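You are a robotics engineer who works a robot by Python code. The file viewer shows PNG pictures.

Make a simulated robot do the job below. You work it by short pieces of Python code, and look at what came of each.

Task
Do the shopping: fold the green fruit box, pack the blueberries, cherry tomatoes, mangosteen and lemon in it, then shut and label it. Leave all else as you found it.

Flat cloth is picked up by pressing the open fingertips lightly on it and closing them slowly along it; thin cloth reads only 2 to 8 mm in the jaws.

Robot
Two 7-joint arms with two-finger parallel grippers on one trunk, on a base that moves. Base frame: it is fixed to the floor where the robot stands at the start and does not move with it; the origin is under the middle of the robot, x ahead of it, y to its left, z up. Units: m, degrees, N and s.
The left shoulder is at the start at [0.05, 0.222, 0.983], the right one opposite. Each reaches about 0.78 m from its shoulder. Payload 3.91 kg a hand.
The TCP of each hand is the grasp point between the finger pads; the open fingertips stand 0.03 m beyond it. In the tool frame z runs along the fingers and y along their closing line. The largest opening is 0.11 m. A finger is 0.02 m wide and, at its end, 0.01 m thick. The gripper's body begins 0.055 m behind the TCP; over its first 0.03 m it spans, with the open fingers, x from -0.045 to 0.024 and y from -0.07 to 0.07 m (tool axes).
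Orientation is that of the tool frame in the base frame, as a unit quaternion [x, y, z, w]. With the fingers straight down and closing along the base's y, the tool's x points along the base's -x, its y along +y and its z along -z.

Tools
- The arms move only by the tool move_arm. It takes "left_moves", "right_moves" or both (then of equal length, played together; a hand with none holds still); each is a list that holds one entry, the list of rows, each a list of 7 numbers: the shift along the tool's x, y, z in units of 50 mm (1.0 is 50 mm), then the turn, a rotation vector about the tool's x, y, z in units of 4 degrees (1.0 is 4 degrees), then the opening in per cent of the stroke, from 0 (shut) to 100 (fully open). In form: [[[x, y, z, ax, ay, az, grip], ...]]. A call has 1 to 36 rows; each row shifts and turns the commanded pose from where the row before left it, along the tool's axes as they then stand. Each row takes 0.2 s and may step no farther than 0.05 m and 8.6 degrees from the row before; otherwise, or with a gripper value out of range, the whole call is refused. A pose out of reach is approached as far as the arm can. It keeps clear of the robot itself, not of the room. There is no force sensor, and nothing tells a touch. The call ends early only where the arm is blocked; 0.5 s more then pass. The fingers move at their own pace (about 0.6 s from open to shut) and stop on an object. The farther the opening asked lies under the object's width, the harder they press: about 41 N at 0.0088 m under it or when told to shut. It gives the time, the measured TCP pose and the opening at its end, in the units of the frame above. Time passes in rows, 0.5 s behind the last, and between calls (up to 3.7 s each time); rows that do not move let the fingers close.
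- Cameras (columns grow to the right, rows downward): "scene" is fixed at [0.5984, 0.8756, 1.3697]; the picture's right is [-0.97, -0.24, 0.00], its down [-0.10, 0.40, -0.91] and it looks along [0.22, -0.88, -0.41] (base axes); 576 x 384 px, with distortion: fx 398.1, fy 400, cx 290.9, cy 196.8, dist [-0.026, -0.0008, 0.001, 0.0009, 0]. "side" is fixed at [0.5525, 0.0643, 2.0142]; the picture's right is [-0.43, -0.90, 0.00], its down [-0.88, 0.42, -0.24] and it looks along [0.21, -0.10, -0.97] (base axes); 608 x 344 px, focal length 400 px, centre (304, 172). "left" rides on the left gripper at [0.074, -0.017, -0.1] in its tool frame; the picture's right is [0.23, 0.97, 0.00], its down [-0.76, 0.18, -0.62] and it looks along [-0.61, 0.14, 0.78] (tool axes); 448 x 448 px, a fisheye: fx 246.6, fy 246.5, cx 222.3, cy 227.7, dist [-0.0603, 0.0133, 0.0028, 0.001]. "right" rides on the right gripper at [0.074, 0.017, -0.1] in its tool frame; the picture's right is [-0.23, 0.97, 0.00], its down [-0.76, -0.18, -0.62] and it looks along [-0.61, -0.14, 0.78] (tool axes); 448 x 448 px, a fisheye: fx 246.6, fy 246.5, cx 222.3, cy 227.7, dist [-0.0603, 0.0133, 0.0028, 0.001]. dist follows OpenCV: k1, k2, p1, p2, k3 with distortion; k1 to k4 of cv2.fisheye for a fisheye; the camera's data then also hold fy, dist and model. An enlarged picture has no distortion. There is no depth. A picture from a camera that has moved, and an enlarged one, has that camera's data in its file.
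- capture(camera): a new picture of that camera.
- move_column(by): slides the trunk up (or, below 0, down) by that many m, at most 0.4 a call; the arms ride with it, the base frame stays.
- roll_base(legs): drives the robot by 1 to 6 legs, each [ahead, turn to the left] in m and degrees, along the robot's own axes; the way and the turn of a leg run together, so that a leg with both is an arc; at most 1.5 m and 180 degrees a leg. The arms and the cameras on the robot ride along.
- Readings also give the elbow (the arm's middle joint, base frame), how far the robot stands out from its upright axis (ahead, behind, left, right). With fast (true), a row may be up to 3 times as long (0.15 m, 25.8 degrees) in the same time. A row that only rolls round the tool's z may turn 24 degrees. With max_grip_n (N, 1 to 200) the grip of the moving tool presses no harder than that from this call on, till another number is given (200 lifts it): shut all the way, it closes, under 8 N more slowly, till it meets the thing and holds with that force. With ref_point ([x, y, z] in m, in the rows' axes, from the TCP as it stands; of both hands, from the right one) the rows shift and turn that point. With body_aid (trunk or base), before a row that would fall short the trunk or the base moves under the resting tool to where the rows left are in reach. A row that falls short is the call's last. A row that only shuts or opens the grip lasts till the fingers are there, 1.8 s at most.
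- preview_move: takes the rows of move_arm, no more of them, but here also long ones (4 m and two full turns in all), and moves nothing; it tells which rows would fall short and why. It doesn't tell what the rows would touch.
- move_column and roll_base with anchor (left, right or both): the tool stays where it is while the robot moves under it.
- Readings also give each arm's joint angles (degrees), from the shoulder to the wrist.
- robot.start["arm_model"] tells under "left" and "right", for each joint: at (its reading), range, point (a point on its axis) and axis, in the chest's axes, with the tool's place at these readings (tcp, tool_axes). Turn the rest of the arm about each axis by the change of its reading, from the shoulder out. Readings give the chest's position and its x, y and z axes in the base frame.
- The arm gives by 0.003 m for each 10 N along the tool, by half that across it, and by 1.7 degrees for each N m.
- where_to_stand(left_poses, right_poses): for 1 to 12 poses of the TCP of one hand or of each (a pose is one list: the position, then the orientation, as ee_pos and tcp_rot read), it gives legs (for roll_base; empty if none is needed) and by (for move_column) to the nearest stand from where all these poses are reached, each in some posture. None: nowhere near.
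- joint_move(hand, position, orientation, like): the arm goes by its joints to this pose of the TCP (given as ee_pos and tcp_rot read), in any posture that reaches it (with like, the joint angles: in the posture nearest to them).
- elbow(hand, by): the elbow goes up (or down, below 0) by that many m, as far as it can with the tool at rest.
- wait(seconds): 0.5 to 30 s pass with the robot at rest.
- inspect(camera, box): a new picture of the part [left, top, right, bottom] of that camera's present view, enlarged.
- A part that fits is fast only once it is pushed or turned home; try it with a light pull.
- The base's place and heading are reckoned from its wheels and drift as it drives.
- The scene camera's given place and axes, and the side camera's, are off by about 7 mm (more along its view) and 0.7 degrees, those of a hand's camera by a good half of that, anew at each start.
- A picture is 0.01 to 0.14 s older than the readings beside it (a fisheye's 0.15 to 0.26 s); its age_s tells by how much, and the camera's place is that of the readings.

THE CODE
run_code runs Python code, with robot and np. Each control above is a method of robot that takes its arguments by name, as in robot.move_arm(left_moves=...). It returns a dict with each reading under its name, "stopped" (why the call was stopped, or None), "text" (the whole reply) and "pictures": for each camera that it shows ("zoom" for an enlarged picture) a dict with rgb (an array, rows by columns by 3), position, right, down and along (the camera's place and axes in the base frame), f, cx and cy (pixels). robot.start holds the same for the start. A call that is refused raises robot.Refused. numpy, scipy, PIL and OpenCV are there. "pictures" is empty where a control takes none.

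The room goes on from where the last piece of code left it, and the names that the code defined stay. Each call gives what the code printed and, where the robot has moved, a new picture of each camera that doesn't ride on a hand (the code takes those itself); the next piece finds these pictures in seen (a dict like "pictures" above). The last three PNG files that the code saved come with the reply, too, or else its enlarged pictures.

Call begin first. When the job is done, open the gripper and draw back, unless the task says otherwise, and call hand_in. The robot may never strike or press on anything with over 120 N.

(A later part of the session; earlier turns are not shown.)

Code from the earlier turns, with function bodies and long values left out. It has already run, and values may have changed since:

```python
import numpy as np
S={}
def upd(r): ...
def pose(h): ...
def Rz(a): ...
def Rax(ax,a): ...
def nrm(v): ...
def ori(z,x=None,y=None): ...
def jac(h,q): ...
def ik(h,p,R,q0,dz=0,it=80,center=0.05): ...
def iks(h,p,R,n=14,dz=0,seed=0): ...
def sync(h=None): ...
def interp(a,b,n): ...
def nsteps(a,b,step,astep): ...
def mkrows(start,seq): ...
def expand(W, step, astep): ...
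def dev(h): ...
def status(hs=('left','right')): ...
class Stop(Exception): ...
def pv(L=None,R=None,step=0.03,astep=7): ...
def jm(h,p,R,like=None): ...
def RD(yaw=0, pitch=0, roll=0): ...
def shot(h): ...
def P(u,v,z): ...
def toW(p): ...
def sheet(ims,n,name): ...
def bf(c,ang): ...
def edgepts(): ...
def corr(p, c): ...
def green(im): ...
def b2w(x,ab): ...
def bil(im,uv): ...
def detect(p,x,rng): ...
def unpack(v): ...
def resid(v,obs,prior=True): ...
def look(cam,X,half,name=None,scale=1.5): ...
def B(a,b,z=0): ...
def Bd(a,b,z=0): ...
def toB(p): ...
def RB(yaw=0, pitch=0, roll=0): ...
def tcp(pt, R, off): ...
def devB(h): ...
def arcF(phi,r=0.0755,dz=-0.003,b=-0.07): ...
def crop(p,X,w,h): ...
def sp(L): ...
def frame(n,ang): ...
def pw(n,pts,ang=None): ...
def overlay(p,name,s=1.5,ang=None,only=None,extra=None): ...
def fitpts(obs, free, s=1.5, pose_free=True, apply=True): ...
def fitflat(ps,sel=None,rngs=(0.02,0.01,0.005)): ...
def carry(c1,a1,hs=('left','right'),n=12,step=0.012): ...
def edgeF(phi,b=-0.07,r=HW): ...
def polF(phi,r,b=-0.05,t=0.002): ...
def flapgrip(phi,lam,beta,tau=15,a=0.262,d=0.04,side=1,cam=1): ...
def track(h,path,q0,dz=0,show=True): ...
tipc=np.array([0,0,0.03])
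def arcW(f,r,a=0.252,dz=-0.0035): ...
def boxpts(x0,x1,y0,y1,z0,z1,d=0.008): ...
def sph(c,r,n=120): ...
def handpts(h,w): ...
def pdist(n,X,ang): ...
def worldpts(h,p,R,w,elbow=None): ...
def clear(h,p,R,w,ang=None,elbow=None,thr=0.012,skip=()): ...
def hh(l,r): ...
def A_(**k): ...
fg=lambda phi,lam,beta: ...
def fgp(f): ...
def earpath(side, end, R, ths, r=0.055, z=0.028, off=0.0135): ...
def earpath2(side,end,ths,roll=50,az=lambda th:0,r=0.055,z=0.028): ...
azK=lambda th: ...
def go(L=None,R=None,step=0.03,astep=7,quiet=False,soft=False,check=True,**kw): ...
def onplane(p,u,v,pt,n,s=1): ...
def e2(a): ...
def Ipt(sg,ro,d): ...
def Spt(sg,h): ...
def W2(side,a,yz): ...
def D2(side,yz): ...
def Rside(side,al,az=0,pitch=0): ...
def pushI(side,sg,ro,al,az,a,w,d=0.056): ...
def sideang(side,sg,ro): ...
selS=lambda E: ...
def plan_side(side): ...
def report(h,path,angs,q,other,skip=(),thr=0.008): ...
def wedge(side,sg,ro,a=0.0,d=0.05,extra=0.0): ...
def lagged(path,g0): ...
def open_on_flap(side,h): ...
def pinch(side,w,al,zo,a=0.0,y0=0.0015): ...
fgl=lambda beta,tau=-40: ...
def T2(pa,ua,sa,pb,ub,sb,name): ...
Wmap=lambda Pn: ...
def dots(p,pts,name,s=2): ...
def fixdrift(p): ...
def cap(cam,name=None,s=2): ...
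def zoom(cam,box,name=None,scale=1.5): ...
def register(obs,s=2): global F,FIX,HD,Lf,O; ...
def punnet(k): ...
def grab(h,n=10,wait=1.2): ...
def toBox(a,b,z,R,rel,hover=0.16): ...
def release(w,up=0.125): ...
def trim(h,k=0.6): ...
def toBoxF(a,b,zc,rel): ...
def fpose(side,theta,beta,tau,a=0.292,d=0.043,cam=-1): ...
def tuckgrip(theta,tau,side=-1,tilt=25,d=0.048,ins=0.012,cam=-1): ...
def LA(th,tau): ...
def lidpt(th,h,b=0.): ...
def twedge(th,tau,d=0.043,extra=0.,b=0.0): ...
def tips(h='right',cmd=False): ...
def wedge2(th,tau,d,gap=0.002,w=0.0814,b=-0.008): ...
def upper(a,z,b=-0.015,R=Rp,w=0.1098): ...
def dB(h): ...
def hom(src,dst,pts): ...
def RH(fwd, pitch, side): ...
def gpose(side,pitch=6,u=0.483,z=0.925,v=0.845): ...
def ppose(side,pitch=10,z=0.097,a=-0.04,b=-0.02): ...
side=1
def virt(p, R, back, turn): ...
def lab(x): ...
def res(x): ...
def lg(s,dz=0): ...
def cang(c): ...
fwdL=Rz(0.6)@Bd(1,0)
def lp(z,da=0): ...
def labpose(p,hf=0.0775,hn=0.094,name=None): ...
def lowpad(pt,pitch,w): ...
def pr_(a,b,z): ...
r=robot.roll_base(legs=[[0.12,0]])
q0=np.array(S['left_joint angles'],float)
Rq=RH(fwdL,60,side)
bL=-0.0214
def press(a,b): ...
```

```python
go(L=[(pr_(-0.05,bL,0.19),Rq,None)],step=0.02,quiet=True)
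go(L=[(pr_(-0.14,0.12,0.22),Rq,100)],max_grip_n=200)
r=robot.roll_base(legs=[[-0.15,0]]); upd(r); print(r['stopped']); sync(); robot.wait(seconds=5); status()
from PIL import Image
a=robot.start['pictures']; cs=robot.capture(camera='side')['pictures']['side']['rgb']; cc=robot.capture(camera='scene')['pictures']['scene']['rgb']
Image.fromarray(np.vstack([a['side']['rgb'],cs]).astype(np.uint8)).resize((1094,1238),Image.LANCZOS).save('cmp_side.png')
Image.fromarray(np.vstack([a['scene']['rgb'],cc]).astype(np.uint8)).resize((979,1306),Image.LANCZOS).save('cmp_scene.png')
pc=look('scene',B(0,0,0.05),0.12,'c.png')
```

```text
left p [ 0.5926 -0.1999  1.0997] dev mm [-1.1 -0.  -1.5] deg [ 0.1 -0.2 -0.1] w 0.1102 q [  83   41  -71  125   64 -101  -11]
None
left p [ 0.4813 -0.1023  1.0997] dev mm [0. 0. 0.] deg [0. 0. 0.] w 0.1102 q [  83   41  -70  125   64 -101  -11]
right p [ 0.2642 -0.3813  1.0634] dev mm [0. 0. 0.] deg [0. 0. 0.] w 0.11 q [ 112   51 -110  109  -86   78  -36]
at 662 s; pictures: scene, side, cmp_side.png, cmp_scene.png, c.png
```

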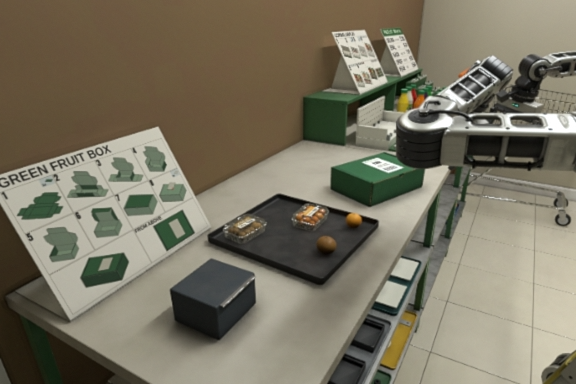

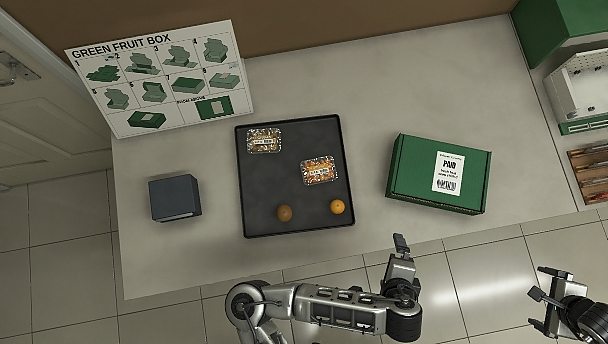

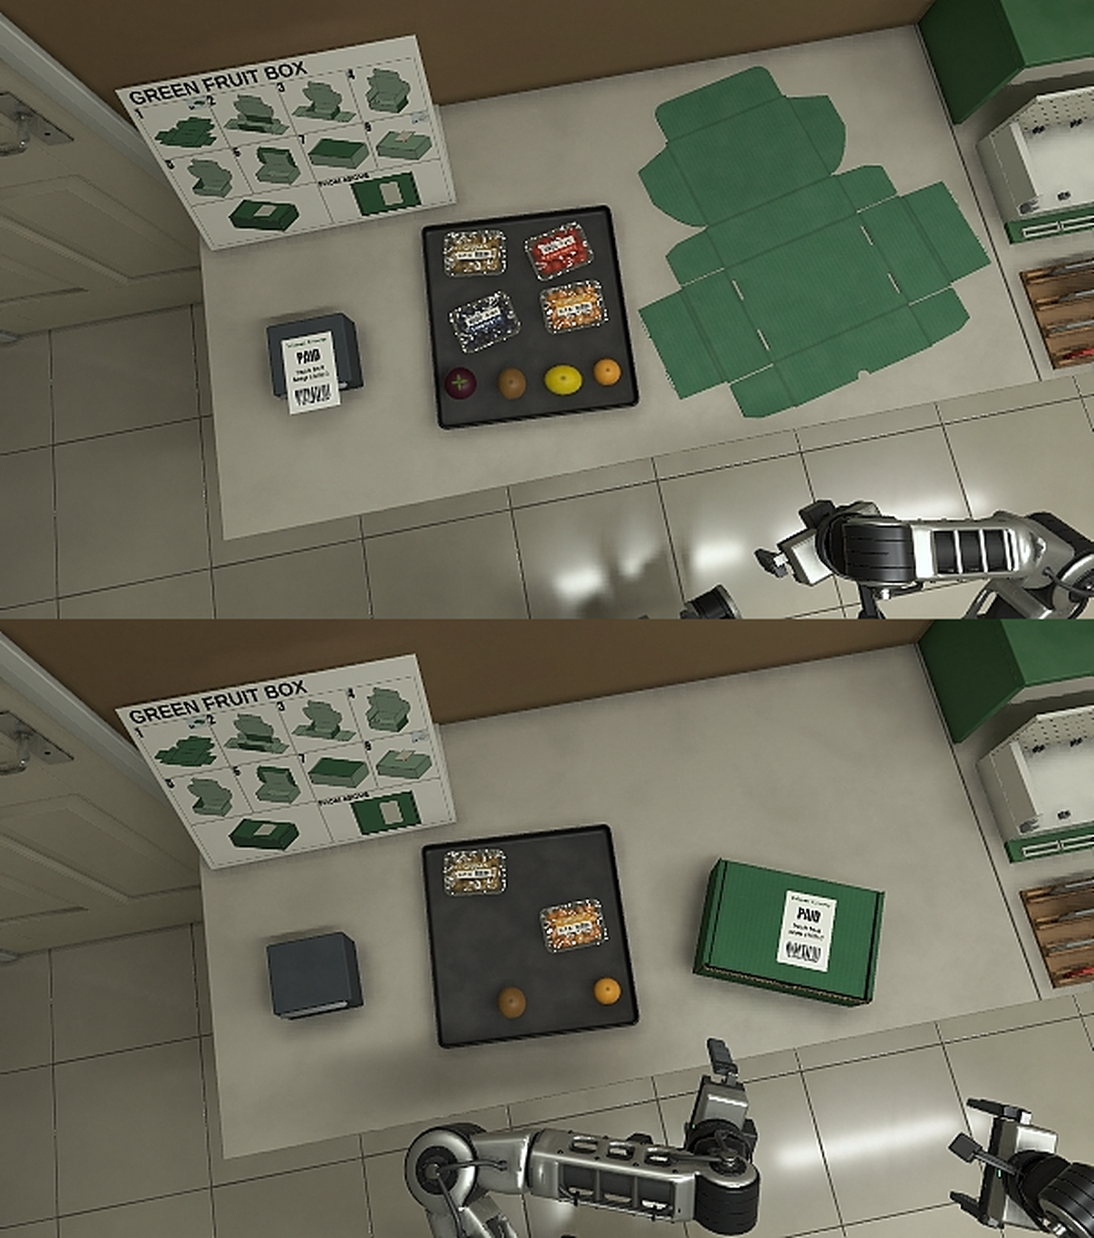

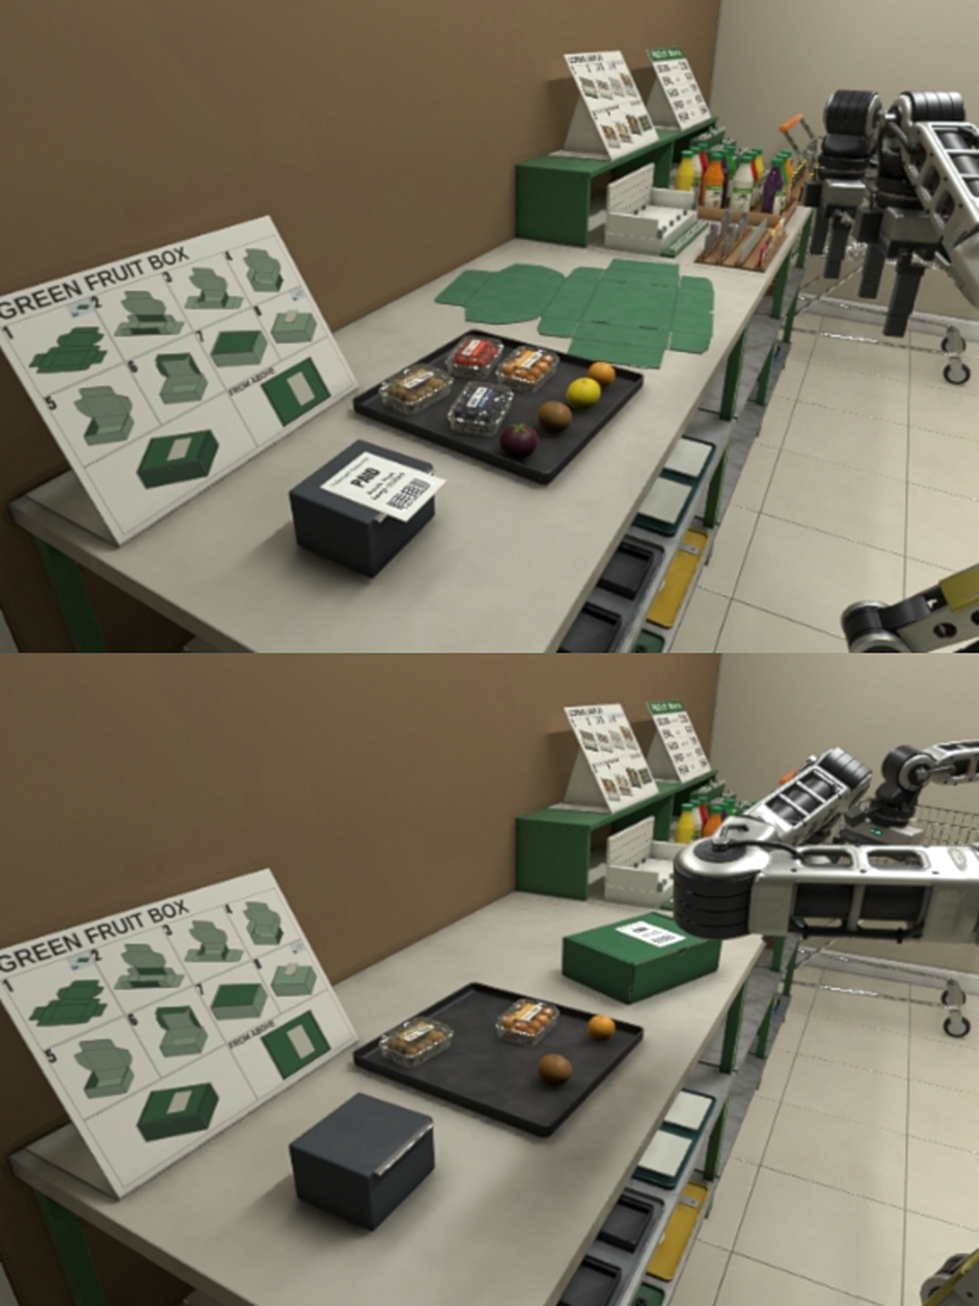

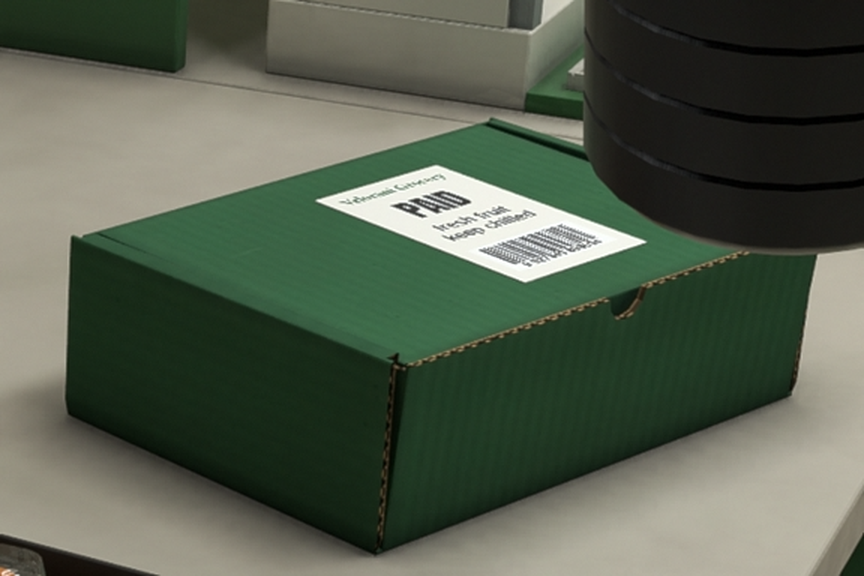

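```python
robot.wait(seconds=10)
ps=look('side',B(0,0.0,0.08),0.125,'s.png'); labpose(ps,hn=0.0765)
print([np.round(toW(B(a,b,0)),3).tolist() for a in (-0.094,0.085) for b in (-0.133,0.128)])
```

```text
label px [[437, 151], [590, 182], [560, 404], [404, 373]] centre [-0.0033 -0.0221] ang 0.0 0.4  target (-0.0015,-0.0224) 0.7
[[0.35, 0.017, 0.853], [0.451, 0.257, 0.853], [0.514, -0.053, 0.853], [0.616, 0.188, 0.853]]
at 672 s; pictures: scene, side, s.png
```

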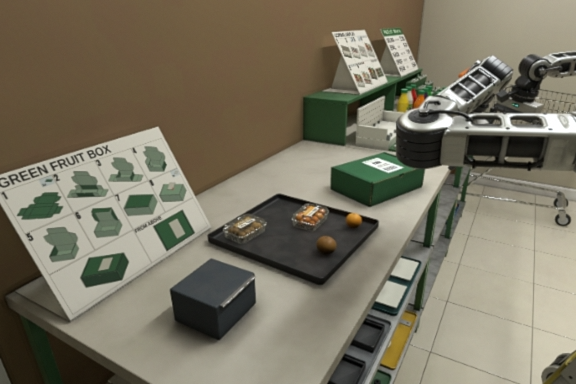

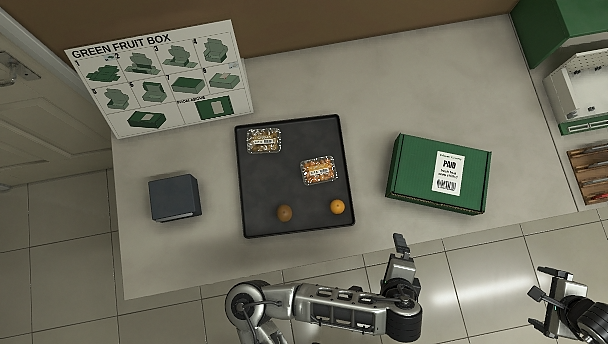

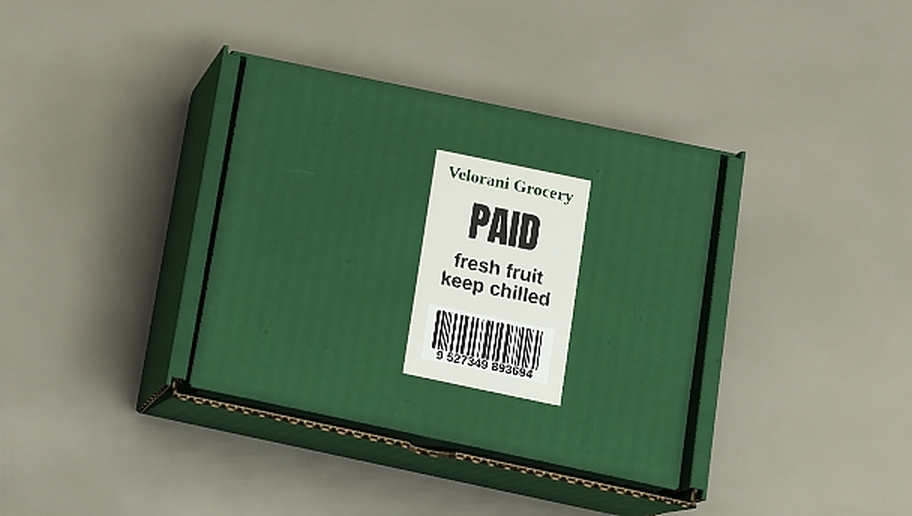

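Request:
hand_in()

```text
Handed in.
```

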